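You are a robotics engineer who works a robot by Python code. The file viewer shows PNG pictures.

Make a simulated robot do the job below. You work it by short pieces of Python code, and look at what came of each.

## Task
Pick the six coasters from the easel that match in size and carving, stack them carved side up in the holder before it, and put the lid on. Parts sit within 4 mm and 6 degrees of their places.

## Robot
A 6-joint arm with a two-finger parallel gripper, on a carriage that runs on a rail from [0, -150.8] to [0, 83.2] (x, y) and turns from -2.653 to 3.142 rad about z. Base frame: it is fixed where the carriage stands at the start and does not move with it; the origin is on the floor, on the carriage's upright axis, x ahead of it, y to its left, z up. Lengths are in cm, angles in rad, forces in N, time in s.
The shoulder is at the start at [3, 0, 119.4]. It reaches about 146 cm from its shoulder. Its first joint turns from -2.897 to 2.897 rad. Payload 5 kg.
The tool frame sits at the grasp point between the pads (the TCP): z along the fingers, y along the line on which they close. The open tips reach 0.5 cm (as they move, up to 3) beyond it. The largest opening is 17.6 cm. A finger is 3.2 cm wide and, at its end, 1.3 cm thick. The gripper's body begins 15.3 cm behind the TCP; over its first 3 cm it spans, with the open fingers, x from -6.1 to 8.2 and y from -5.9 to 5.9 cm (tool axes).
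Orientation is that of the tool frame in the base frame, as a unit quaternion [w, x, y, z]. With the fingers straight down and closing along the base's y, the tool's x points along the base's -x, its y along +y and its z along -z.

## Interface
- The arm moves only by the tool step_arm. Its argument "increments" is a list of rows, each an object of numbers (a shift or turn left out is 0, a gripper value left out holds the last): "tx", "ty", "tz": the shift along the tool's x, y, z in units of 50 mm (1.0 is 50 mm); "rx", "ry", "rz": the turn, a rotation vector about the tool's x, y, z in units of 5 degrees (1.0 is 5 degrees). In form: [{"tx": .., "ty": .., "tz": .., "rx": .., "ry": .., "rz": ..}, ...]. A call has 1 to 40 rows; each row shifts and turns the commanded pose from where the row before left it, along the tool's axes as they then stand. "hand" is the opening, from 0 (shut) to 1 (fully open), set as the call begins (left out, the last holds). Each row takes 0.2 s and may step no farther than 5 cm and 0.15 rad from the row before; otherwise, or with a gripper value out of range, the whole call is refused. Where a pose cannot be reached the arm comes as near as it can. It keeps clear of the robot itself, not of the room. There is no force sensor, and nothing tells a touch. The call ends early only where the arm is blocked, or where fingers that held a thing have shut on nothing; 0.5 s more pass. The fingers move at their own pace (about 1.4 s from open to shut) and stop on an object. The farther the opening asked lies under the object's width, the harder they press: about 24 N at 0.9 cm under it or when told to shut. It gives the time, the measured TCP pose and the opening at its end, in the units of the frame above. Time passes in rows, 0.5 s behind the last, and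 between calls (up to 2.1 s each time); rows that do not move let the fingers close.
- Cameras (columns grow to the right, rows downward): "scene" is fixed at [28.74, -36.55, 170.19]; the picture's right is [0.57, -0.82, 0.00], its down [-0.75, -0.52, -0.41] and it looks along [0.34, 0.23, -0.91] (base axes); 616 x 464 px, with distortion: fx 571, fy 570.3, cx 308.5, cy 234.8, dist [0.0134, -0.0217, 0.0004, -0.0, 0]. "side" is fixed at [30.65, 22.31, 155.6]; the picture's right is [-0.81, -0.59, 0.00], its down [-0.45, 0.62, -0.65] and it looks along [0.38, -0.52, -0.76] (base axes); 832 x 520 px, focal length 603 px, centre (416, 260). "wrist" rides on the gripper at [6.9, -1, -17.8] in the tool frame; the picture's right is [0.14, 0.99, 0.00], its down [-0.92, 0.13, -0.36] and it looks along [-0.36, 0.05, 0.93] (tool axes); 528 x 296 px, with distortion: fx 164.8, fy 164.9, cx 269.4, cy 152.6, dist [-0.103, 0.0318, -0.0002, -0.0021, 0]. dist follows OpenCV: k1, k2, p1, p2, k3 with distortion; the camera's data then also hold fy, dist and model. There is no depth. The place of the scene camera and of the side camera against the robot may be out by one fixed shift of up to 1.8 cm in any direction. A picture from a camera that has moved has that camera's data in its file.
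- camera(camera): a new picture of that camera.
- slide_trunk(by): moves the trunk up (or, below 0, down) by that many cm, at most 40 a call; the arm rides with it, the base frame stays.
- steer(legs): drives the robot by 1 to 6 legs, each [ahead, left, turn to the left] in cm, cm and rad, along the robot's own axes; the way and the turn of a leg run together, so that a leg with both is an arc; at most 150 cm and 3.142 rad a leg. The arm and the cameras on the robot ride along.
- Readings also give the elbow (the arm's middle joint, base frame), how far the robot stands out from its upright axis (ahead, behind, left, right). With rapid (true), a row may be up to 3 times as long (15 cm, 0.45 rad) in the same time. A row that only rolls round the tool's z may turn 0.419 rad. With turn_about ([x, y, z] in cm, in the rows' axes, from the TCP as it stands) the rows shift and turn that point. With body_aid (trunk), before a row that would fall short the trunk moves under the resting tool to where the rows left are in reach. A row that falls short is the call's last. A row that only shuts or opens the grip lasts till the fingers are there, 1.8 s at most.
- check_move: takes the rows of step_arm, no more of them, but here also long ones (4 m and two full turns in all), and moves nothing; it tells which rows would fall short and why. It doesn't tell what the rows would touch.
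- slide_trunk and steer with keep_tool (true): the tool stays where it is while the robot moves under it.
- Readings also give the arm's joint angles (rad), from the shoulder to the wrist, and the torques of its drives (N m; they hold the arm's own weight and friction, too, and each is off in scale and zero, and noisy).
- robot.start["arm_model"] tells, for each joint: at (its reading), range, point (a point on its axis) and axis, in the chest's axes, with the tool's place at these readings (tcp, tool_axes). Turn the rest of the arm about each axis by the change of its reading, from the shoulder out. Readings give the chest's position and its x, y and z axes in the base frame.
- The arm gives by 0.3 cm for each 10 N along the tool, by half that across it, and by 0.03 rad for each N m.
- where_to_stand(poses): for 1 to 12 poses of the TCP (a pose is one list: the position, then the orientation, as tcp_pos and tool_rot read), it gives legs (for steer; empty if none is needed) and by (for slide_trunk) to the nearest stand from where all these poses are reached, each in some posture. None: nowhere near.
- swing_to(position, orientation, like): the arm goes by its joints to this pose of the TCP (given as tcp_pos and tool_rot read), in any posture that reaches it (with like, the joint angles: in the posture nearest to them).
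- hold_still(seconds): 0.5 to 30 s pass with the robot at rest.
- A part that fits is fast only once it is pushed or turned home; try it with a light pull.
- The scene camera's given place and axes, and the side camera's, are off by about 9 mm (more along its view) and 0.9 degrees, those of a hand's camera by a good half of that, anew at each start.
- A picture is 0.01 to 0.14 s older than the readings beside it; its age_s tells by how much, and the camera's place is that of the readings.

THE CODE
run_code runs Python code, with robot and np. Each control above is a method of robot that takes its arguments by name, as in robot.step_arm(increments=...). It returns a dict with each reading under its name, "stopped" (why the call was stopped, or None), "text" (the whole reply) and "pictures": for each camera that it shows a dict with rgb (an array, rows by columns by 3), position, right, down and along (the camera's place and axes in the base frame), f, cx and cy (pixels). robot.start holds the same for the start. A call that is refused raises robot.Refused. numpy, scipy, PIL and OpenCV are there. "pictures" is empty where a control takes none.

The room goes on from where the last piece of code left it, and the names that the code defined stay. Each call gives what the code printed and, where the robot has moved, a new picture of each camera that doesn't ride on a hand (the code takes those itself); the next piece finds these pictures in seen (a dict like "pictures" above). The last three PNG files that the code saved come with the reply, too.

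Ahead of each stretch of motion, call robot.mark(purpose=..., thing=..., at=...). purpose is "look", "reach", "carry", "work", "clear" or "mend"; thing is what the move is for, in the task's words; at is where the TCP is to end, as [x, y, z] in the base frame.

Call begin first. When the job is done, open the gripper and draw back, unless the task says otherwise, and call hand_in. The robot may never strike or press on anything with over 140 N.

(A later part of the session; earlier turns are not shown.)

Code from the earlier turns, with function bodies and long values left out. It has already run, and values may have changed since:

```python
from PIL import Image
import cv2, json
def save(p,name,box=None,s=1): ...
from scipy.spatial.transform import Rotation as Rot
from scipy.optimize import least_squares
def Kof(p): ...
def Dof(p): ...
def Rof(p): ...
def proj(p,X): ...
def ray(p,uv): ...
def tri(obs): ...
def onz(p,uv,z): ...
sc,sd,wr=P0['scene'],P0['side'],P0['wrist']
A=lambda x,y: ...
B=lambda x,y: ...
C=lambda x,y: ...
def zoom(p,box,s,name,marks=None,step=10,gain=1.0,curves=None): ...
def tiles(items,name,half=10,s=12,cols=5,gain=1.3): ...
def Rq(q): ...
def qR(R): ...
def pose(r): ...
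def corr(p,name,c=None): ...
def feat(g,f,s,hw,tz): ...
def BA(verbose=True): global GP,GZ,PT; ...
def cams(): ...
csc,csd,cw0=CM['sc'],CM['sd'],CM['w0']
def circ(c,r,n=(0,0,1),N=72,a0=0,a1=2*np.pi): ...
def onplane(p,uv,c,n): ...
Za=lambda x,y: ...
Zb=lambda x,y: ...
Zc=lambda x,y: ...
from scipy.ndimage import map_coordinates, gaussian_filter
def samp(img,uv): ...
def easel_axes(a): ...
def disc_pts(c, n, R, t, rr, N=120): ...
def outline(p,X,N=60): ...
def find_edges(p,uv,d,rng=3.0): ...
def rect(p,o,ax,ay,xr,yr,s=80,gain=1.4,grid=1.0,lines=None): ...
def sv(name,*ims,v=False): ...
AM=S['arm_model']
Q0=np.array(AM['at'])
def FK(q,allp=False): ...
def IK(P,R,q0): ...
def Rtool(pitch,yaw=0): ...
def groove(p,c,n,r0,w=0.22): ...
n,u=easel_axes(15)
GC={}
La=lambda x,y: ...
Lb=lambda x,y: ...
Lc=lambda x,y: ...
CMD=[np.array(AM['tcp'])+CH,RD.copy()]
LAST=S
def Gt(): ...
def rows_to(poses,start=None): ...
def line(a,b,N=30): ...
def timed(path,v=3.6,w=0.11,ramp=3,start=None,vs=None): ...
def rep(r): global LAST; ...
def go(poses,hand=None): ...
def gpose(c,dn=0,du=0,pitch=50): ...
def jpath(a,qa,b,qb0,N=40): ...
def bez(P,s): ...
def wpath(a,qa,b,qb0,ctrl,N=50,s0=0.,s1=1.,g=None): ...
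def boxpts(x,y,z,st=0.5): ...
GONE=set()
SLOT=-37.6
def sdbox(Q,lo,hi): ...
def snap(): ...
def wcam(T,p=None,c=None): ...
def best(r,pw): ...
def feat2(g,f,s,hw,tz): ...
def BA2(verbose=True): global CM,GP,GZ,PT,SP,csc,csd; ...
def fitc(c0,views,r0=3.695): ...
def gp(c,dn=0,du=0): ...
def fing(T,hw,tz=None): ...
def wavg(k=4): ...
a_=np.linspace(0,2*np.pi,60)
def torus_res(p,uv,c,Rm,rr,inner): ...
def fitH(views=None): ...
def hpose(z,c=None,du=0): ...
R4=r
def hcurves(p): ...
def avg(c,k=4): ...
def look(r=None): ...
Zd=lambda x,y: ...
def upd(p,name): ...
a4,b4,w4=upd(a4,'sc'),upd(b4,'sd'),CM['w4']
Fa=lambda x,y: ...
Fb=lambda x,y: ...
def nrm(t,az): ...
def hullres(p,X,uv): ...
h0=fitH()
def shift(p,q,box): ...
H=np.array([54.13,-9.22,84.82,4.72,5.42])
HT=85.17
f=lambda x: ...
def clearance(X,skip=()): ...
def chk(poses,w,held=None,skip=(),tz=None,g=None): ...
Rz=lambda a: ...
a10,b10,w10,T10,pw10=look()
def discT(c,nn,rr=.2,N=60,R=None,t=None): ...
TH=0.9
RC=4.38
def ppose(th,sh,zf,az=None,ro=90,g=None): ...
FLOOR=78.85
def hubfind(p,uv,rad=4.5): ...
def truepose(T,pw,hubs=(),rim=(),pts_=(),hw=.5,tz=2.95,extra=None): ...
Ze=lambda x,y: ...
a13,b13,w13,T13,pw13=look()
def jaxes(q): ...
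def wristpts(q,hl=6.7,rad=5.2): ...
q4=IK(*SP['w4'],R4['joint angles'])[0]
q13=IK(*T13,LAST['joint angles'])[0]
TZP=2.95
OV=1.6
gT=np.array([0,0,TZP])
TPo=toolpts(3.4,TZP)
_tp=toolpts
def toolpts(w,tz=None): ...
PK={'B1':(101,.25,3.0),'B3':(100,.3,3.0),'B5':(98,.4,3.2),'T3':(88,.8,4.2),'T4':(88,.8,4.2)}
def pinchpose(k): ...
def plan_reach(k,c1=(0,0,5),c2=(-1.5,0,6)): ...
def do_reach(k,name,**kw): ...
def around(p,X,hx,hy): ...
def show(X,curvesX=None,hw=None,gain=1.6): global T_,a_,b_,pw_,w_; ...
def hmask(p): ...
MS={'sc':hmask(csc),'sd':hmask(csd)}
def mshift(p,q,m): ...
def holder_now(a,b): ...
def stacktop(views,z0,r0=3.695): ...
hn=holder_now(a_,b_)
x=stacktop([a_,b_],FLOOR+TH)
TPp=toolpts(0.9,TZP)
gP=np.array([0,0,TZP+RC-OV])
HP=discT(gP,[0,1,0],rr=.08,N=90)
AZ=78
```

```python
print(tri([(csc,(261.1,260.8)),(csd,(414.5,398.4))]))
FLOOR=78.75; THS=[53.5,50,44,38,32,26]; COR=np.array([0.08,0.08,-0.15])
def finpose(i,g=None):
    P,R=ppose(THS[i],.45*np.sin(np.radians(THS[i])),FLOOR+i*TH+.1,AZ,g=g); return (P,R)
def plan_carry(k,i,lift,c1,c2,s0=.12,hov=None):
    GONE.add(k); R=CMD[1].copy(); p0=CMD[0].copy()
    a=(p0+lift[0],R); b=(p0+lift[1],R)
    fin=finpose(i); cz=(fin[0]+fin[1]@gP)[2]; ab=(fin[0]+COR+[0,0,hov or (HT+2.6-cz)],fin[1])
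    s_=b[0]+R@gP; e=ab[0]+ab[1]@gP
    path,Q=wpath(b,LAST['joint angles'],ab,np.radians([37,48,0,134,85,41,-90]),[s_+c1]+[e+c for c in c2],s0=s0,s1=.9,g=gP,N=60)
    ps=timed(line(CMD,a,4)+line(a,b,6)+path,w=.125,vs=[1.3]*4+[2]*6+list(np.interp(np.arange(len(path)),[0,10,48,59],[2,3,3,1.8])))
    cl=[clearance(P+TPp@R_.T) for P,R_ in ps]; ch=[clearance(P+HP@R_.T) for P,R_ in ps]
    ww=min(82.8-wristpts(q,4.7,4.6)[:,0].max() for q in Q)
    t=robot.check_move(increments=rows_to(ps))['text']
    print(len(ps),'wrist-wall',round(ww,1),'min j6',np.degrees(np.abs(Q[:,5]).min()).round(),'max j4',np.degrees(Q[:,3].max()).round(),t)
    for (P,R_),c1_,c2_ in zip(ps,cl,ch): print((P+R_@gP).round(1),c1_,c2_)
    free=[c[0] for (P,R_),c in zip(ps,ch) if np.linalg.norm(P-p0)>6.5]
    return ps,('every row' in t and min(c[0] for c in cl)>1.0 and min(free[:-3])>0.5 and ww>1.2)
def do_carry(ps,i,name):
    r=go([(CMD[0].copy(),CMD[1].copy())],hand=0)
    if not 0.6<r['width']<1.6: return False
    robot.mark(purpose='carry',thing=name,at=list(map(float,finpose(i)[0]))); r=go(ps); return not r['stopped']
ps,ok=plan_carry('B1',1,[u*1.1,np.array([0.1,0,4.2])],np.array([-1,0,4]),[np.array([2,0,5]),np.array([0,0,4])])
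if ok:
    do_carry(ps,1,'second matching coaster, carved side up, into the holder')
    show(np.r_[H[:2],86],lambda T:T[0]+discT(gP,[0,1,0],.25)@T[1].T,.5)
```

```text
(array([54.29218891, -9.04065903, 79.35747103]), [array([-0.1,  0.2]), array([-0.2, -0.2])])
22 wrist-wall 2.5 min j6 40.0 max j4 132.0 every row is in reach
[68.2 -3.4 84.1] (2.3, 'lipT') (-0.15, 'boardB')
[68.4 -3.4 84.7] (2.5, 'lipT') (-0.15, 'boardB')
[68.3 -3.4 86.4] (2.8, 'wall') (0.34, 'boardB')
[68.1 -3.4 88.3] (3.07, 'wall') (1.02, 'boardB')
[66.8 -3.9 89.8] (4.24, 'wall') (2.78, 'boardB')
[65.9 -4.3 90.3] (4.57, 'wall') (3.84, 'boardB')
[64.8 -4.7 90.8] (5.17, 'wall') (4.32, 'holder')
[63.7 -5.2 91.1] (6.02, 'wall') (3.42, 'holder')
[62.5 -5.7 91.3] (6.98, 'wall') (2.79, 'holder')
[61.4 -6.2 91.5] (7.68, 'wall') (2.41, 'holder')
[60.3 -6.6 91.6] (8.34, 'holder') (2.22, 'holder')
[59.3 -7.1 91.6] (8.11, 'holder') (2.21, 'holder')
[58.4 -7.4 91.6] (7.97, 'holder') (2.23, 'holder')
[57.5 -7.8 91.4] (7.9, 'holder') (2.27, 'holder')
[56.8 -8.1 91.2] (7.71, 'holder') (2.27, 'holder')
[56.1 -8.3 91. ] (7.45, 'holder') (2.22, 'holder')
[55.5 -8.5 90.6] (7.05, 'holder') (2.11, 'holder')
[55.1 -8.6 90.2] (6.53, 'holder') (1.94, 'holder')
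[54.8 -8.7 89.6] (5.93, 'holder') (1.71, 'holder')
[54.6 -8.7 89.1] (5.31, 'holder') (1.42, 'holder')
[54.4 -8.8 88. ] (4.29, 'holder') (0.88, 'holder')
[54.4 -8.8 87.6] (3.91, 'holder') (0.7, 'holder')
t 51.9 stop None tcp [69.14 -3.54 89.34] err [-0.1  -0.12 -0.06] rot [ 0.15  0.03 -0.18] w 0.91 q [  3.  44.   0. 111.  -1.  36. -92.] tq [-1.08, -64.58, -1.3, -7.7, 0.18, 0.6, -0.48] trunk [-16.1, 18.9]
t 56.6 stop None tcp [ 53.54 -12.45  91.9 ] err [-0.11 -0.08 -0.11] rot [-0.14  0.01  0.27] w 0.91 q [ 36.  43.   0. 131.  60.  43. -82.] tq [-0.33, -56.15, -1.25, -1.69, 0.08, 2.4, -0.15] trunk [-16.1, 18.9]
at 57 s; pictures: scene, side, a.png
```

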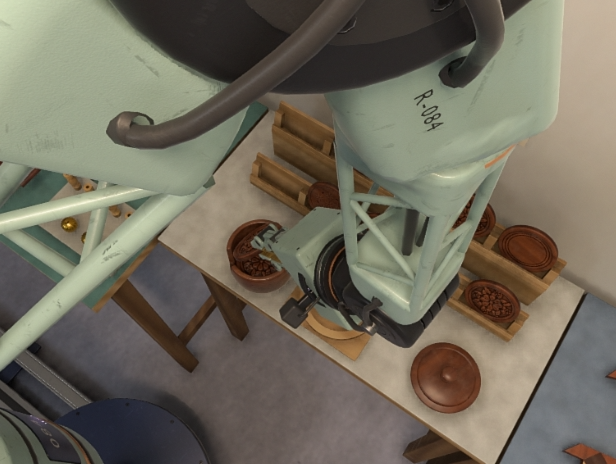

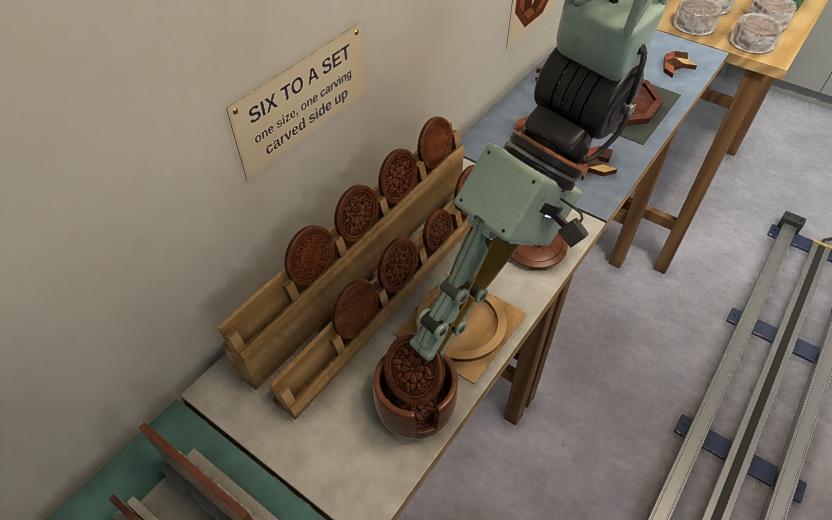

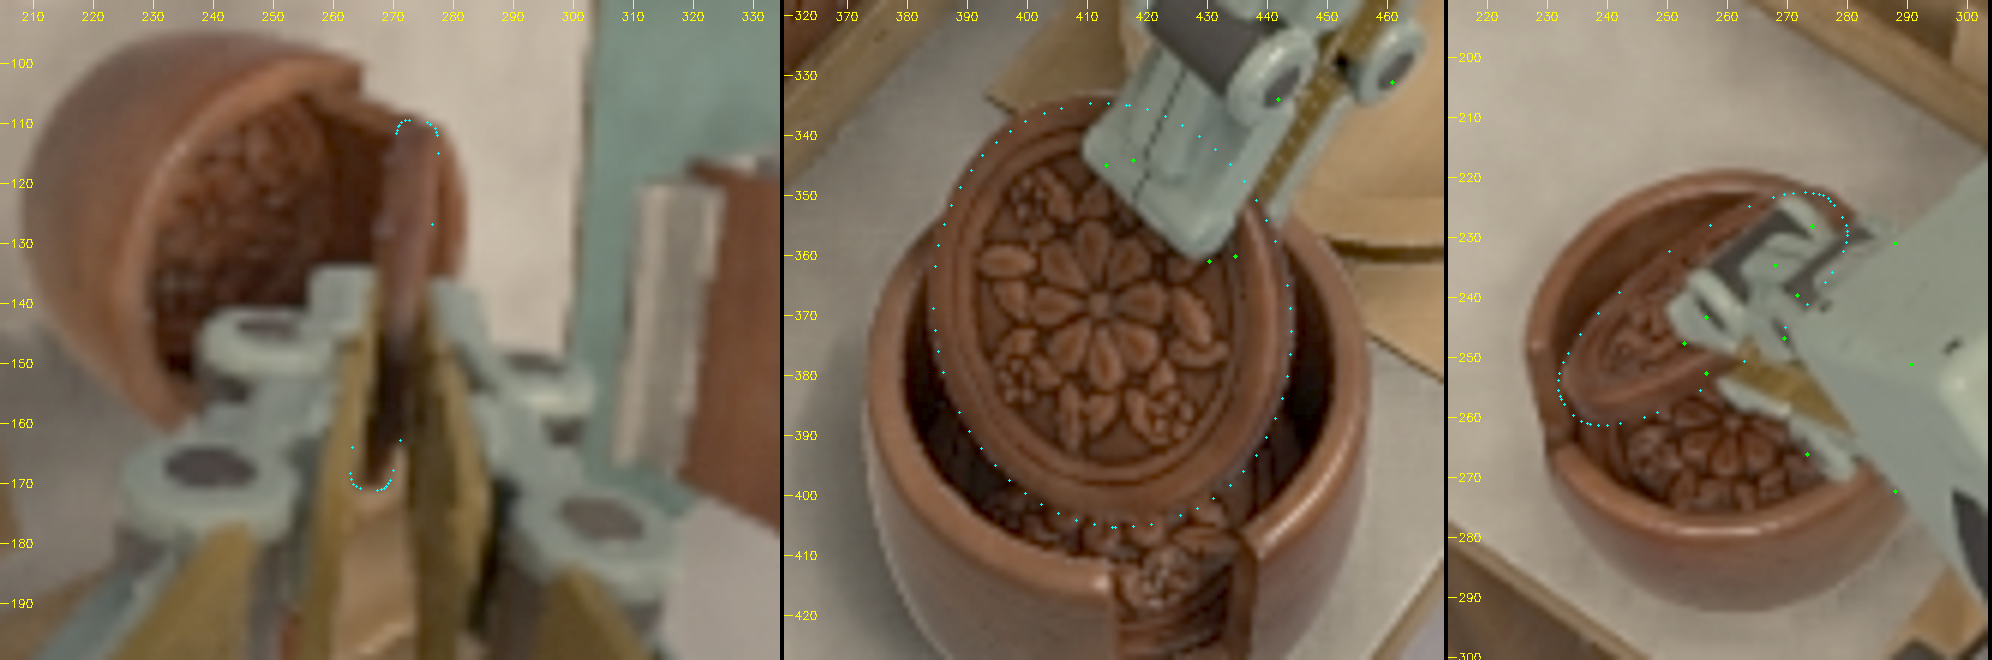

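```python
def heldfit():
    R=T_[1]; nn=R[:,1]; c0=CMD[0]+CMD[1]@gP+nn*(TH/2-.06); r0=3.695
    def vis(p,e,c):
        if not len(e): return e.reshape(0,2)
        TPw=T_[0]+TPp@R.T; keep=np.ones(len(e),bool)
        for part in(TPw[(TPp[:,1]>0)&(TPp[:,2]>-15)],TPw[TPp[:,2]<-15.2]): keep&=hullres(p,part,e)>1.5
        return e[keep]
    bs=None
    for dx in np.arange(-.4,.41,.1):
        for dy in np.arange(-.4,.41,.1):
            c=c0+b_['right']*dx+b_['down']*dy; g=lambda r_:samp(b_['rgb'],proj(b_,circ(c,r_,nn)))[:,0]
            s=(2*g(r0)-g(r0+.2)-g(r0-.2)).clip(-25,25).mean()
            if bs is None or s<bs[0]: bs=(s,c)
    x=bs[1].copy()
    for itn in range(3):
        Eg=[vis(p,groove(p,x,nn,r0),x) for p in(a_,b_)]
        f=lambda x:np.concatenate([(np.linalg.norm(onplane(p,e,x,nn)-x,axis=1)-r0)/sg for p,e,sg in zip((a_,b_),Eg,(.08,.04)) if len(e)]+[(x-c0-[-.05,-.05,.15])/.15])
        o=least_squares(f,x,loss='soft_l1');x=o.x
    print('held true-cmd',(x-c0).round(2),[len(e) for e in Eg],np.std(o.fun).round(2))
    w=wcam((CMD[0]+x-c0,R),pw_); cc=x-nn*(TH/2-.06); X=discT(cc,nn,.25)
    sv('a.png',zoom(w,(200,85,310,185),7,None,curves=hcurves(w),gain=1.6),zoom(b_,(365,320,465,440),6,None,gain=1.7,curves=[outline(b_,X)[0]],marks=Eg[1]),zoom(a_,(220,205,300,295),8,None,gain=1.6,curves=[outline(a_,X)[0]],marks=Eg[0]))
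    return x-c0
dd=heldfit()
```

```text
held true-cmd [-0.07 -0.14 -0.06] [2, 28] 0.44
at 57 s; pictures: none, as the robot has not moved
```

View /workdir/runs/start0/a.png

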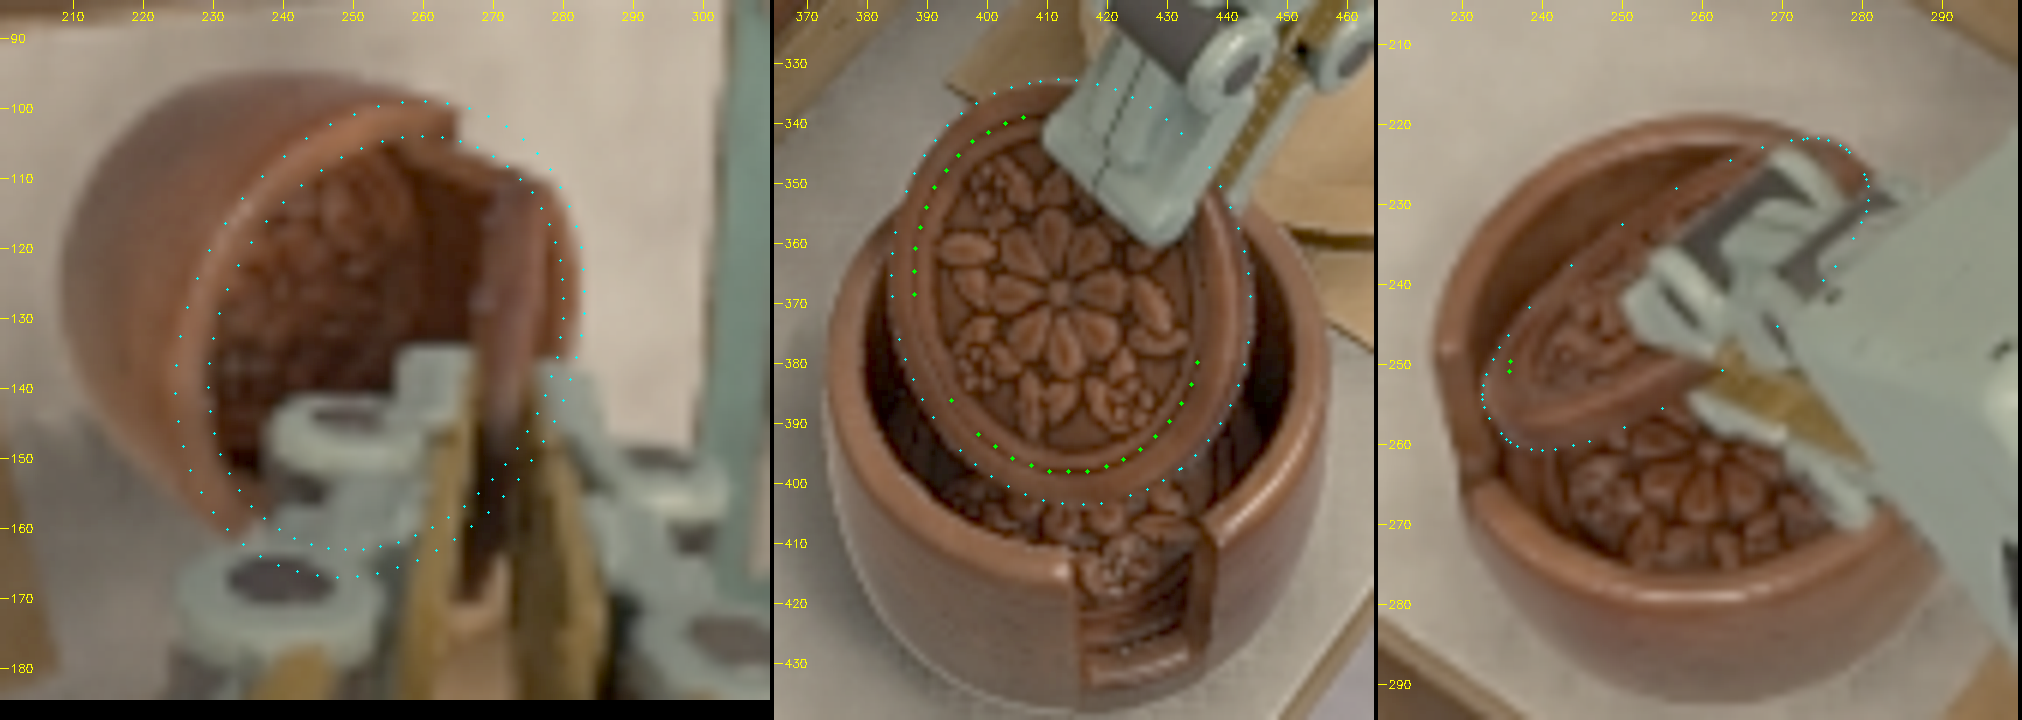

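```python
def do_place(i,cor,name,g=None):
    fin=finpose(i,g); b=(fin[0]+cor,fin[1]); a=(np.r_[b[0][:2],CMD[0][2]-1.0],fin[1])
    r=go(timed(line(CMD,a,5)+line(a,b,10),v=1.1,ramp=2))
    if r['stopped']: return
    R=b[1]; outp=(b[0]-R[:,2]*4.0+R[:,1]*0.15,R)
    robot.mark(purpose='clear',thing=name,at=list(map(float,outp[0])))
    r=go([b]+timed(line(b,outp,10),v=1.2,ramp=2),hand=1.35)
    show(np.r_[H[:2],83],gain=1.8); return stacktop([b_],FLOOR+(i+1)*TH-.07)
x=do_place(1,np.array([0.07,0.08,-0.08]),'second coaster in the holder')
```

```text
t 58.2 stop None tcp [ 53.6  -12.43  87.67] err [-0.04 -0.06  0.01] rot [-0.14  0.06 -0.2 ] w 0.91 q [ 36.  47.   0. 131.  64.  41. -87.] tq [-0.85, -56.75, -2.19, -0.09, -0.05, 1.89, -0.49] trunk [-16.1, 18.9]
t 60.1 stop None tcp [ 52.95 -14.85  90.81] err [-0.18 -0.08 -0.01] rot [-0.15 -0.05 -0.24] w 1.38 q [ 38.  44.   0. 130.  58.  43. -83.] tq [-2.72, -54.99, -3.28, -1.31, 0.5, 1.9, -0.33] trunk [-16.1, 18.9]
top coaster: off [-0.13  0.33] z 80.77 tilt [-0.2  0.7] [24] 0.026
at 60 s; pictures: scene, side, a.png
```

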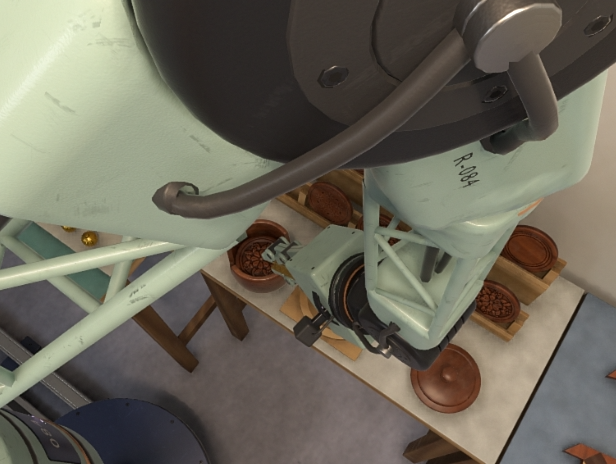

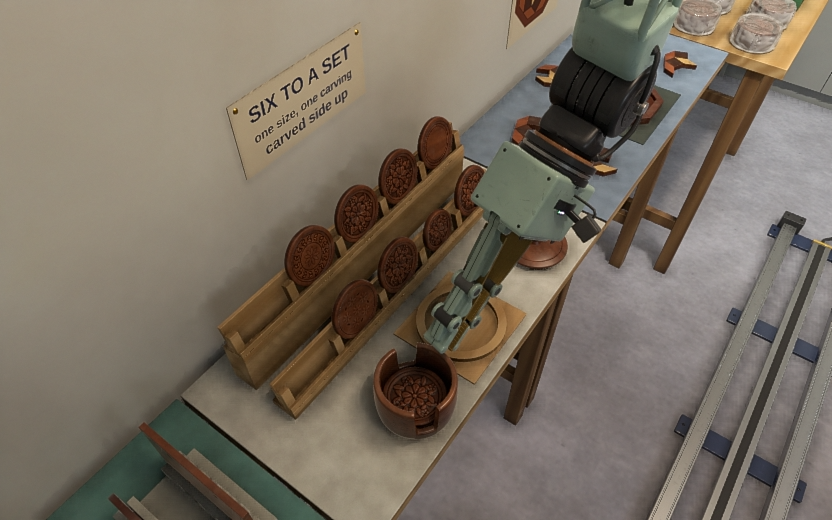

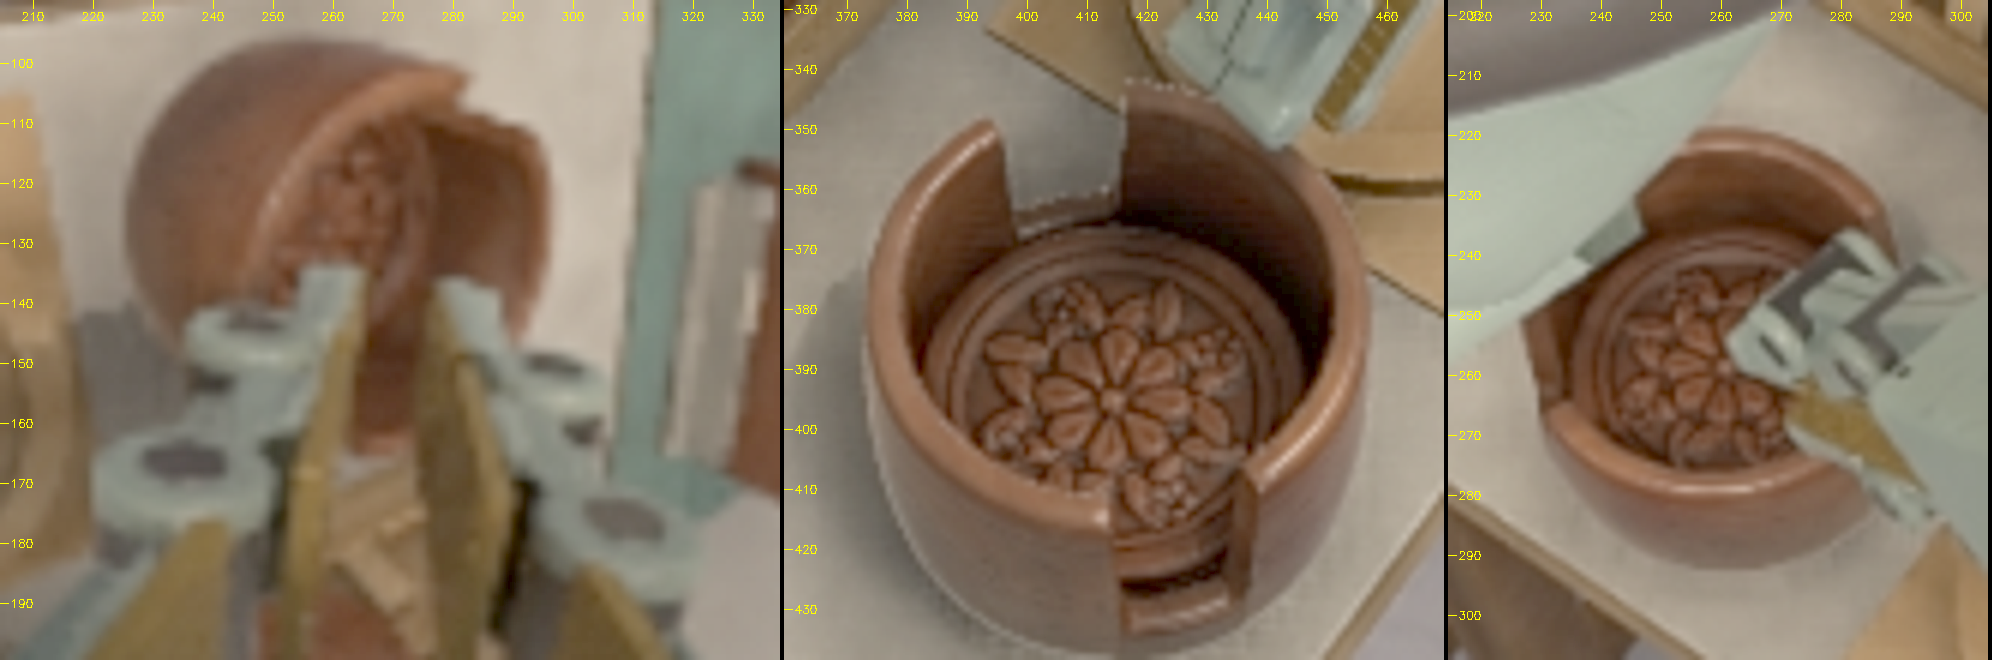

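```python
stacktop([a_,b_],80.45); print('holder shift in side view',mshift(sd,b_,MS['sd'])-(proj(csd,H[:3])[0]-proj(csd,h0[:3])[0]))
if do_reach('B3','third matching coaster (bottom row, middle)',c1=np.array([2,-3,4]),c2=np.array([-1.5,0,6])):
    show(GC['B3']+u*3,discT(GC['B3']+n*TH/2,n),1.55)
    ps,ok=plan_carry('B3',2,[u*1.1,np.array([0.1,0,4.2])],np.array([-1,0,4]),[np.array([2,-5,4.5]),np.array([0,0,4])]); print(ok)
```

```text
top coaster: off [0.06 0.07] z 80.42 tilt [ 1.7 -2.5] [12, 24] 0.026
holder shift in side view [-0.05262201  0.0061867 ]
22 [(1.95, 'holder'), (2.42, 'holder'), (3.19, 'holder'), (4.08, 'holder'), (5.03, 'holder'), (5.98, 'holder'), (7.01, 'holder'), (7.7, 'holder'), (7.77, 'B3'), (6.91, 'B3'), (6.14, 'B3'), (5.42, 'B3'), (4.71, 'B3'), (4.08, 'B3'), (3.65, 'B3'), (3.37, 'B3'), (2.92, 'B3'), (1.93, 'T3'), (0.93, 'B3'), (0.71, 'B3'), (0.64, 'B3'), (0.61, 'B3')] wrist-wall 1.7 min|j6| 40.0 every row is in reach
t 65.0 stop None tcp [ 68.98 -23.88  89.43] err [-0.22 -0.06  0.13] rot [-0.15  0.06  0.09] w 3.0 q [  18.   46.    0.  106.   -6.   38. -104.] tq [-1.11, -66.15, -1.28, -9.58, -0.19, 0.54, -0.17] trunk [-16.1, 18.9]
22 wrist-wall 2.3 min j6 41.0 max j4 130.0 every row is in reach
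[ 68.3 -23.8  83.9] (2.29, 'lipT') (-0.32, 'boardB')
[ 68.5 -23.8  84.6] (2.45, 'T3') (-0.32, 'boardB')
[ 68.4 -23.8  86.4] (2.97, 'T3') (0.2, 'boardB')
[ 68.1 -23.8  88.3] (3.56, 'wall') (0.94, 'boardB')
[ 66.8 -22.9  89.6] (4.71, 'wall') (2.64, 'boardB')
[ 65.9 -22.   90.2] (5.23, 'wall') (2.88, 'B2')
[ 64.7 -21.   90.6] (6.01, 'wall') (3.42, 'B2')
[ 63.6 -19.9  90.9] (7.0, 'wall') (4.19, 'B2')
[ 62.3 -18.7  91.2] (7.89, 'B2') (5.03, 'B2')
[ 61.2 -17.5  91.3] (8.33, 'B2') (4.37, 'holder')
[ 60.  -16.2  91.4] (8.87, 'B2') (3.03, 'holder')
[ 59.  -15.1  91.4] (9.14, 'holder') (2.27, 'holder')
[ 58.1 -14.   91.3] (8.37, 'holder') (2.01, 'holder')
[ 57.2 -12.9  91.2] (7.61, 'holder') (2.49, 'holder')
[ 56.5 -12.   91. ] (7.0, 'holder') (2.74, 'holder')
[ 55.9 -11.2  90.7] (6.53, 'holder') (2.77, 'holder')
[ 55.4 -10.5  90.4] (6.11, 'holder') (2.63, 'holder')
[55.  -9.9 90. ] (5.71, 'holder') (2.34, 'holder')
[54.7 -9.4 89.5] (5.29, 'holder') (1.97, 'holder')
[54.6 -9.1 89.1] (4.86, 'holder') (1.59, 'holder')
[54.4 -8.8 88. ] (3.94, 'holder') (0.89, 'holder')
[54.4 -8.8 87.6] (3.57, 'holder') (0.68, 'holder')
True
at 65 s; pictures: scene, side, a.png
```

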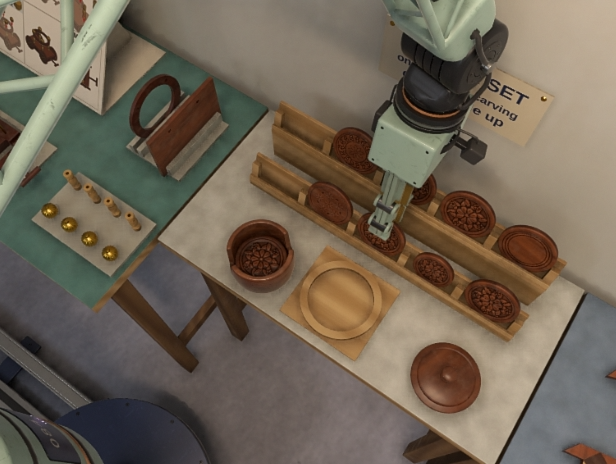

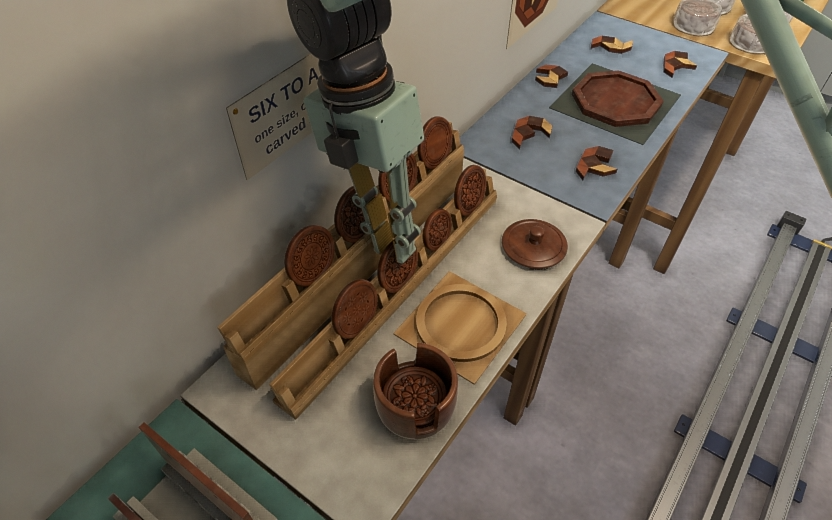

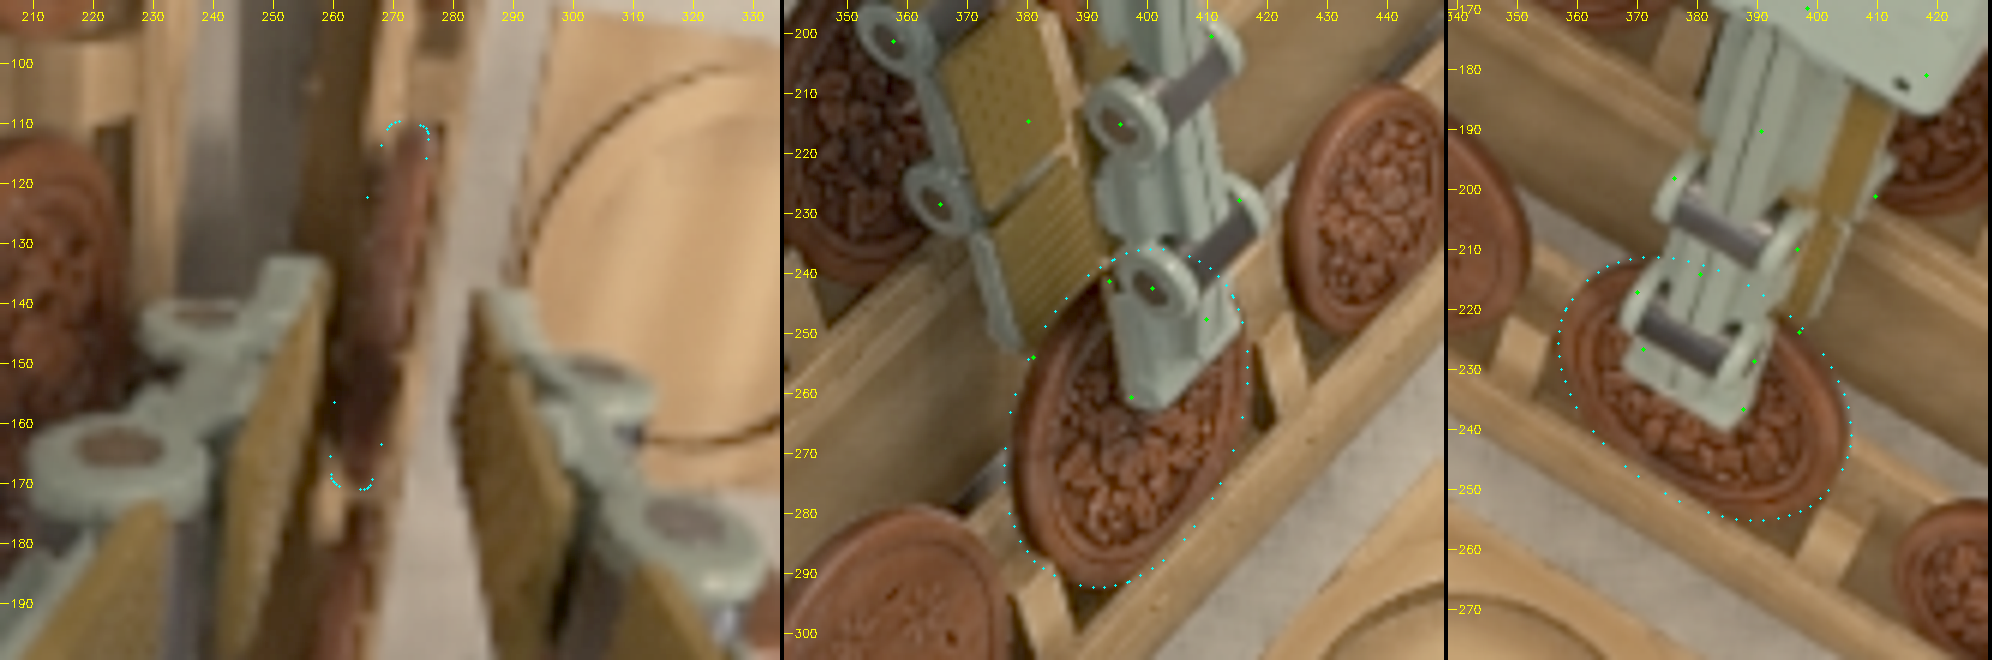

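```python
print(holder_now(a_,b_).round(2)); stacktop([a_,b_],80.45)
if do_carry(ps,2,'third matching coaster, carved side up, into the holder'):
    a_,b_,w_,T_,pw_=look(); dd=heldfit()
```

```text
[54.27 -9.19 84.81]
top coaster: off [0.05 0.09] z 80.42 tilt [ 0.7 -1.8] [21, 26] 0.035
t 65.7 stop None tcp [ 68.96 -23.89  89.43] err [-0.24 -0.07  0.13] rot [-0.15  0.22  0.09] w 0.91 q [  18.   46.    0.  106.   -6.   38. -104.] tq [-1.42, -64.76, 0.53, -8.27, 0.22, 0.35, -0.41] trunk [-16.1, 18.9]
t 70.5 stop None tcp [ 53.34 -12.85  91.59] err [-0.22 -0.02 -0.01] rot [ 0.06 -0.02  0.27] w 0.88 q [ 39.  46.   0. 129.  59.  48. -84.] tq [0.51, -57.91, -3.16, 0.3, 0.55, 2.67, -0.2] trunk [-16.1, 18.9]
held true-cmd [-0.05 -0.09 -0.02] [0, 30] 0.55
at 71 s; pictures: scene, side
```

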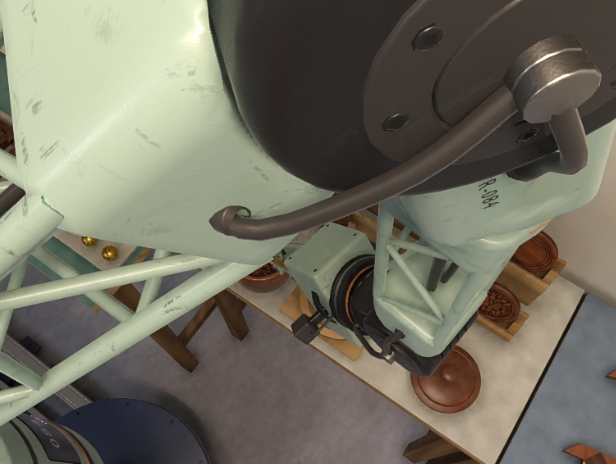

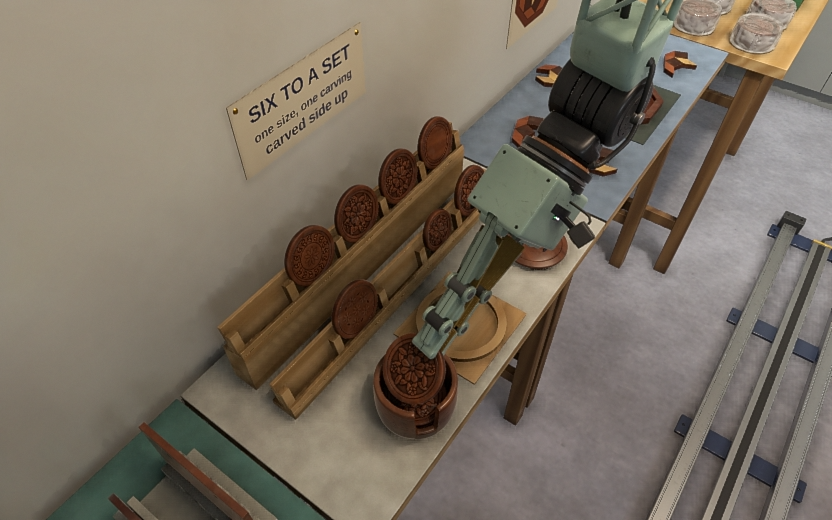

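```python
x=do_place(2,np.array([0.08,0.06,-0.1]),'third coaster in the holder')
```

```text
t 72.0 stop None tcp [ 53.46 -13.01  87.87] err [-0.1  -0.16  0.01] rot [ 0.05 -0.12  0.22] w 0.88 q [ 39.  50.   0. 129.  62.  47. -88.] tq [-0.14, -60.28, -1.95, 2.15, 0.26, 2.34, -0.23] trunk [-16.1, 18.9]
t 73.9 stop None tcp [ 52.96 -15.64  90.66] err [-0.02 -0.08 -0.08] rot [ 0.01 -0.07  0.13] w 1.39 q [ 41.  47.   0. 127.  57.  49. -84.] tq [-1.43, -57.85, -0.01, -0.84, 0.22, 2.55, -0.07] trunk [-16.1, 18.9]
top coaster: off [-0.06 -0.07] z 81.57 tilt [ 1.3 -0. ] [29] 0.02
at 74 s; pictures: scene, side, a.png
```

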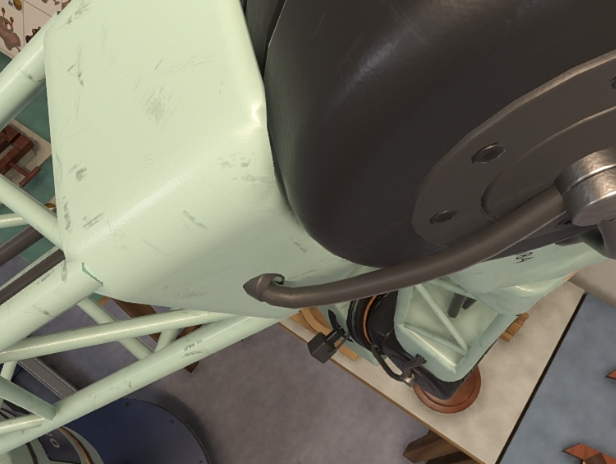

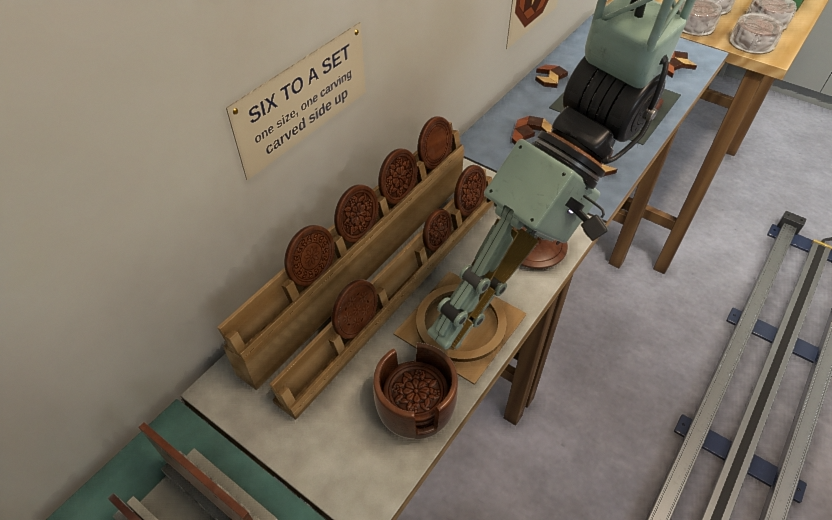

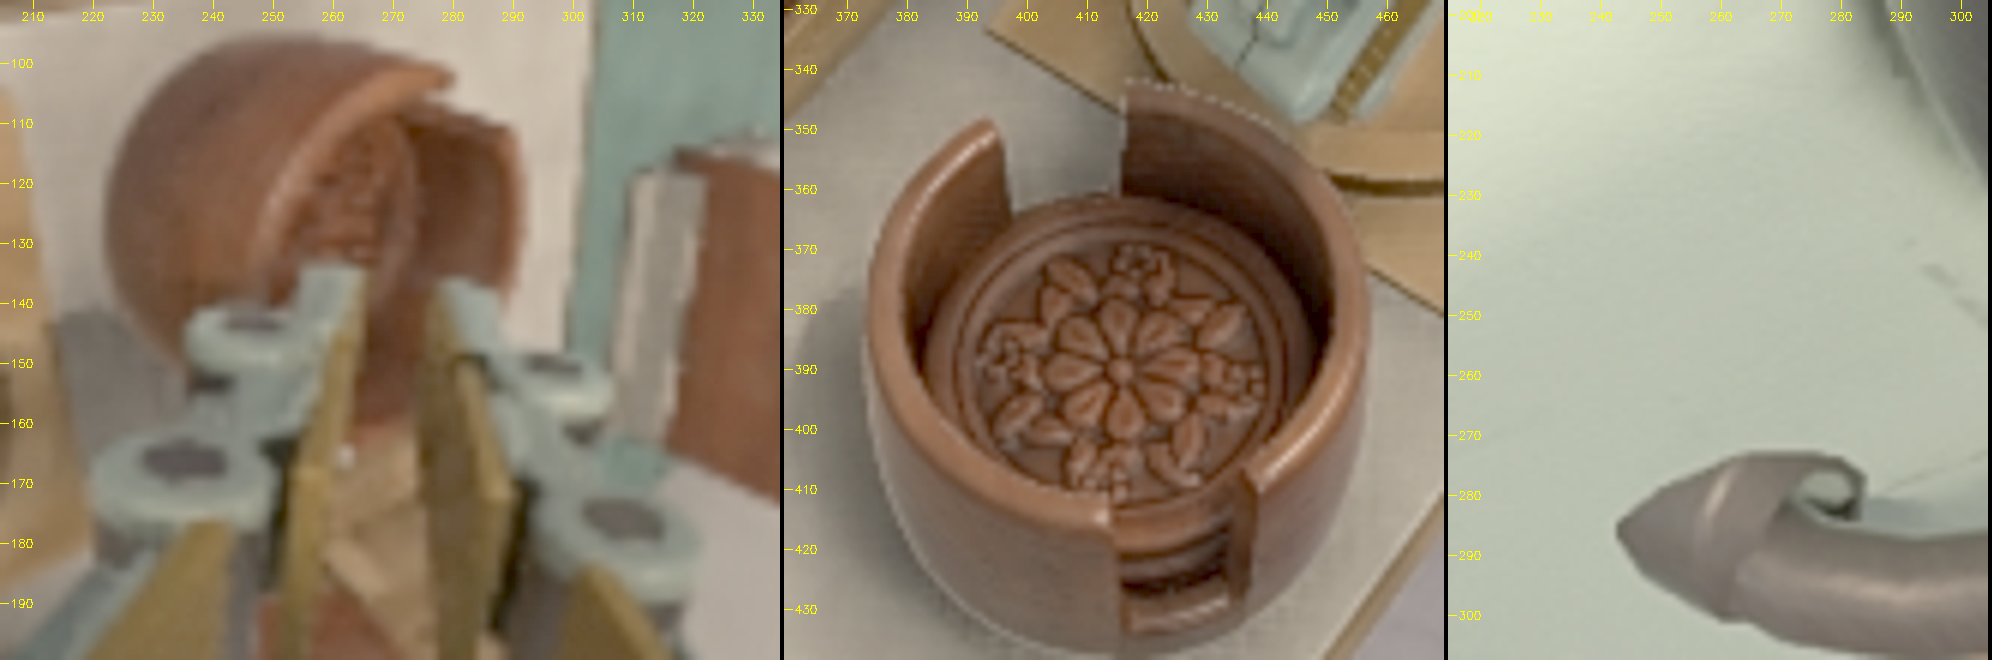

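```python
if do_reach('B5','fourth matching coaster (bottom row, rightmost)',c1=np.array([2,-8,4]),c2=np.array([-2,0,6])):
    show(GC['B5']+u*3,discT(GC['B5']+n*TH/2,n),1.65)
    ps,ok=plan_carry('B5',3,[u*1.1,np.array([0.1,0,4.2])],np.array([-2,0,4]),[np.array([2,-12,4]),np.array([0,0,3.8])],s0=.1); print(ok)
```

```text
22 [(2.14, 'holder'), (2.94, 'holder'), (4.32, 'holder'), (5.96, 'holder'), (7.49, 'holder'), (8.98, 'holder'), (10.65, 'holder'), (9.39, 'B4'), (8.06, 'B4'), (6.91, 'B4'), (6.0, 'B4'), (5.43, 'B4'), (5.29, 'B4'), (4.63, 'B5'), (3.82, 'B5'), (3.4, 'B5'), (2.96, 'B5'), (2.07, 'B5'), (1.0, 'B5'), (0.64, 'B5'), (0.52, 'B5'), (0.47, 'B5')] wrist-wall 2.5 min|j6| 45.0 every row is in reach
t 78.6 stop None tcp [ 68.84 -44.21  89.44] err [-0.06  0.    0.07] rot [ 0.08  0.19 -0.01] w 3.22 q [  32.   50.    0.   95.   -6.   43. -117.] tq [0.34, -71.56, -1.42, -8.88, 0.01, 0.4, -0.42] trunk [-16.1, 18.9]
23 wrist-wall 3.2 min j6 46.0 max j4 128.0 every row is in reach
[ 68.2 -44.2  84. ] (2.58, 'lipT') (-0.32, 'boardB')
[ 68.4 -44.2  84.7] (2.74, 'lipT') (-0.32, 'boardB')
[ 68.3 -44.2  86.3] (3.32, 'T5') (0.14, 'boardB')
[ 68.  -44.2  88.2] (4.06, 'T5') (0.88, 'boardB')
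[ 66.9 -42.8  89.3] (5.45, 'T5') (2.2, 'B4')
[ 66.  -41.1  89.9] (6.28, 'wall') (2.27, 'B4')
[ 64.9 -39.1  90.3] (6.1, 'B4') (3.04, 'B4')
[ 63.8 -36.6  90.6] (6.21, 'B4') (3.88, 'B4')
[ 62.6 -33.9  90.9] (6.78, 'B4') (4.88, 'B4')
[ 61.5 -31.1  91.1] (7.77, 'B4') (6.33, 'B4')
[ 60.4 -28.2  91.1] (9.06, 'B4') (7.63, 'plate')
[ 59.3 -25.4  91.2] (10.55, 'B4') (7.71, 'plate')
[ 58.4 -22.7  91.1] (12.1, 'B4') (6.69, 'holder')
[ 57.5 -20.2  91. ] (10.93, 'holder') (4.26, 'holder')
[ 56.8 -17.9  90.9] (9.44, 'holder') (2.49, 'holder')
[ 56.2 -15.8  90.7] (7.92, 'holder') (1.71, 'holder')
[ 55.7 -14.   90.4] (6.59, 'holder') (2.27, 'holder')
[ 55.3 -12.5  90.1] (5.64, 'holder') (2.71, 'holder')
[ 54.9 -11.2  89.8] (5.05, 'holder') (2.55, 'holder')
[ 54.7 -10.2  89.4] (4.63, 'holder') (2.17, 'holder')
[54.5 -9.6 88.9] (4.3, 'holder') (1.73, 'holder')
[54.4 -8.9 88. ] (3.58, 'holder') (0.92, 'holder')
[54.4 -8.8 87.6] (3.23, 'holder') (0.67, 'holder')
True
at 79 s; pictures: scene, side, a.png
```

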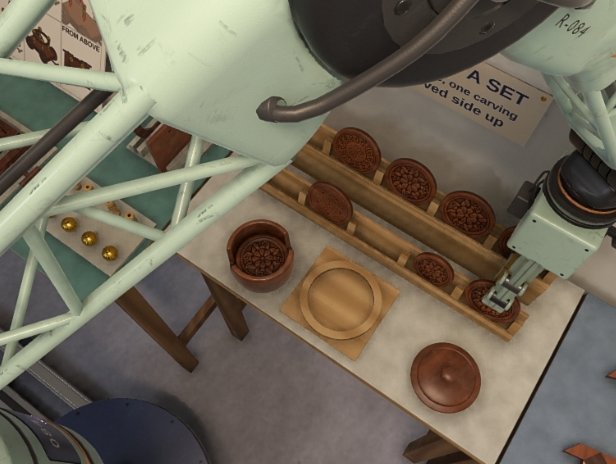

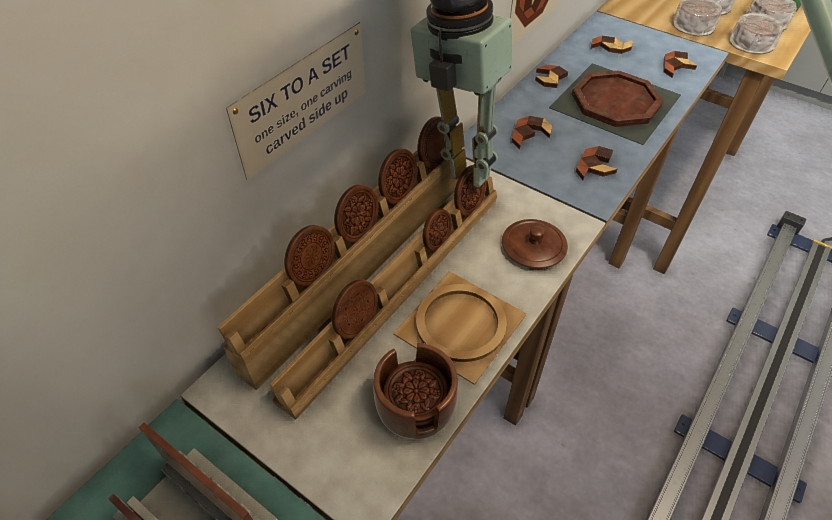

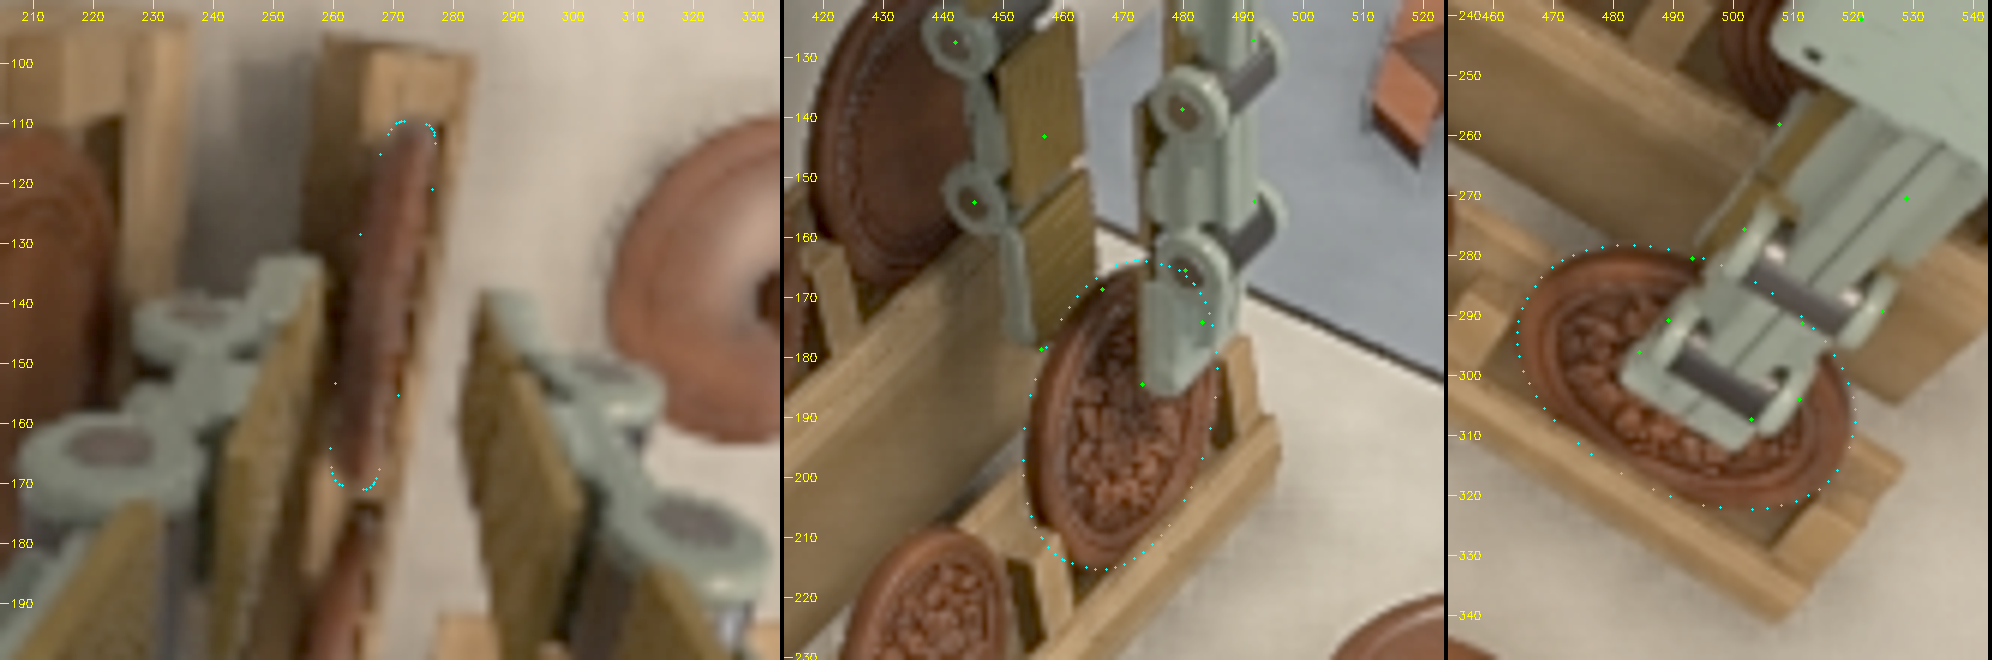

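```python
print(holder_now(a_,b_).round(2)); stacktop([a_,b_],81.35)
if do_carry(ps,3,'fourth matching coaster, carved side up, into the holder'):
    a_,b_,w_,T_,pw_=look(); dd=heldfit(); Image.open('a.png').save('b.png')
    if np.abs(dd-[-.06,-.1,0]).max()<0.15: x=do_place(3,np.array([0.03,-0.03,-0.12])-dd,'fourth coaster in the holder')
```

```text
[54.27 -9.19 84.81]
top coaster: off [ 0.05 -0.21] z 81.39 tilt [ 1.7 -2.1] [24, 30] 0.033
t 79.4 stop None tcp [ 68.82 -44.26  89.35] err [-0.08 -0.05 -0.02] rot [ 0.16  0.28 -0.01] w 0.92 q [  32.   50.    0.   95.   -6.   43. -117.] tq [-0.52, -72.36, -1.72, -11.62, -0.32, 0.06, -0.24] trunk [-16.1, 18.9]
t 84.5 stop None tcp [ 53.32 -13.39  91.17] err [-0.15 -0.14  0.02] rot [-0.02 -0.17  0.04] w 0.92 q [ 41.  49.   0. 127.  59.  54. -87.] tq [0.52, -57.17, -1.68, -1.02, 0.42, 2.35, -0.29] trunk [-16.1, 18.9]
held true-cmd [-0.07 -0.33 -0.05] [0, 33] 0.58
at 84 s; pictures: scene, side
```

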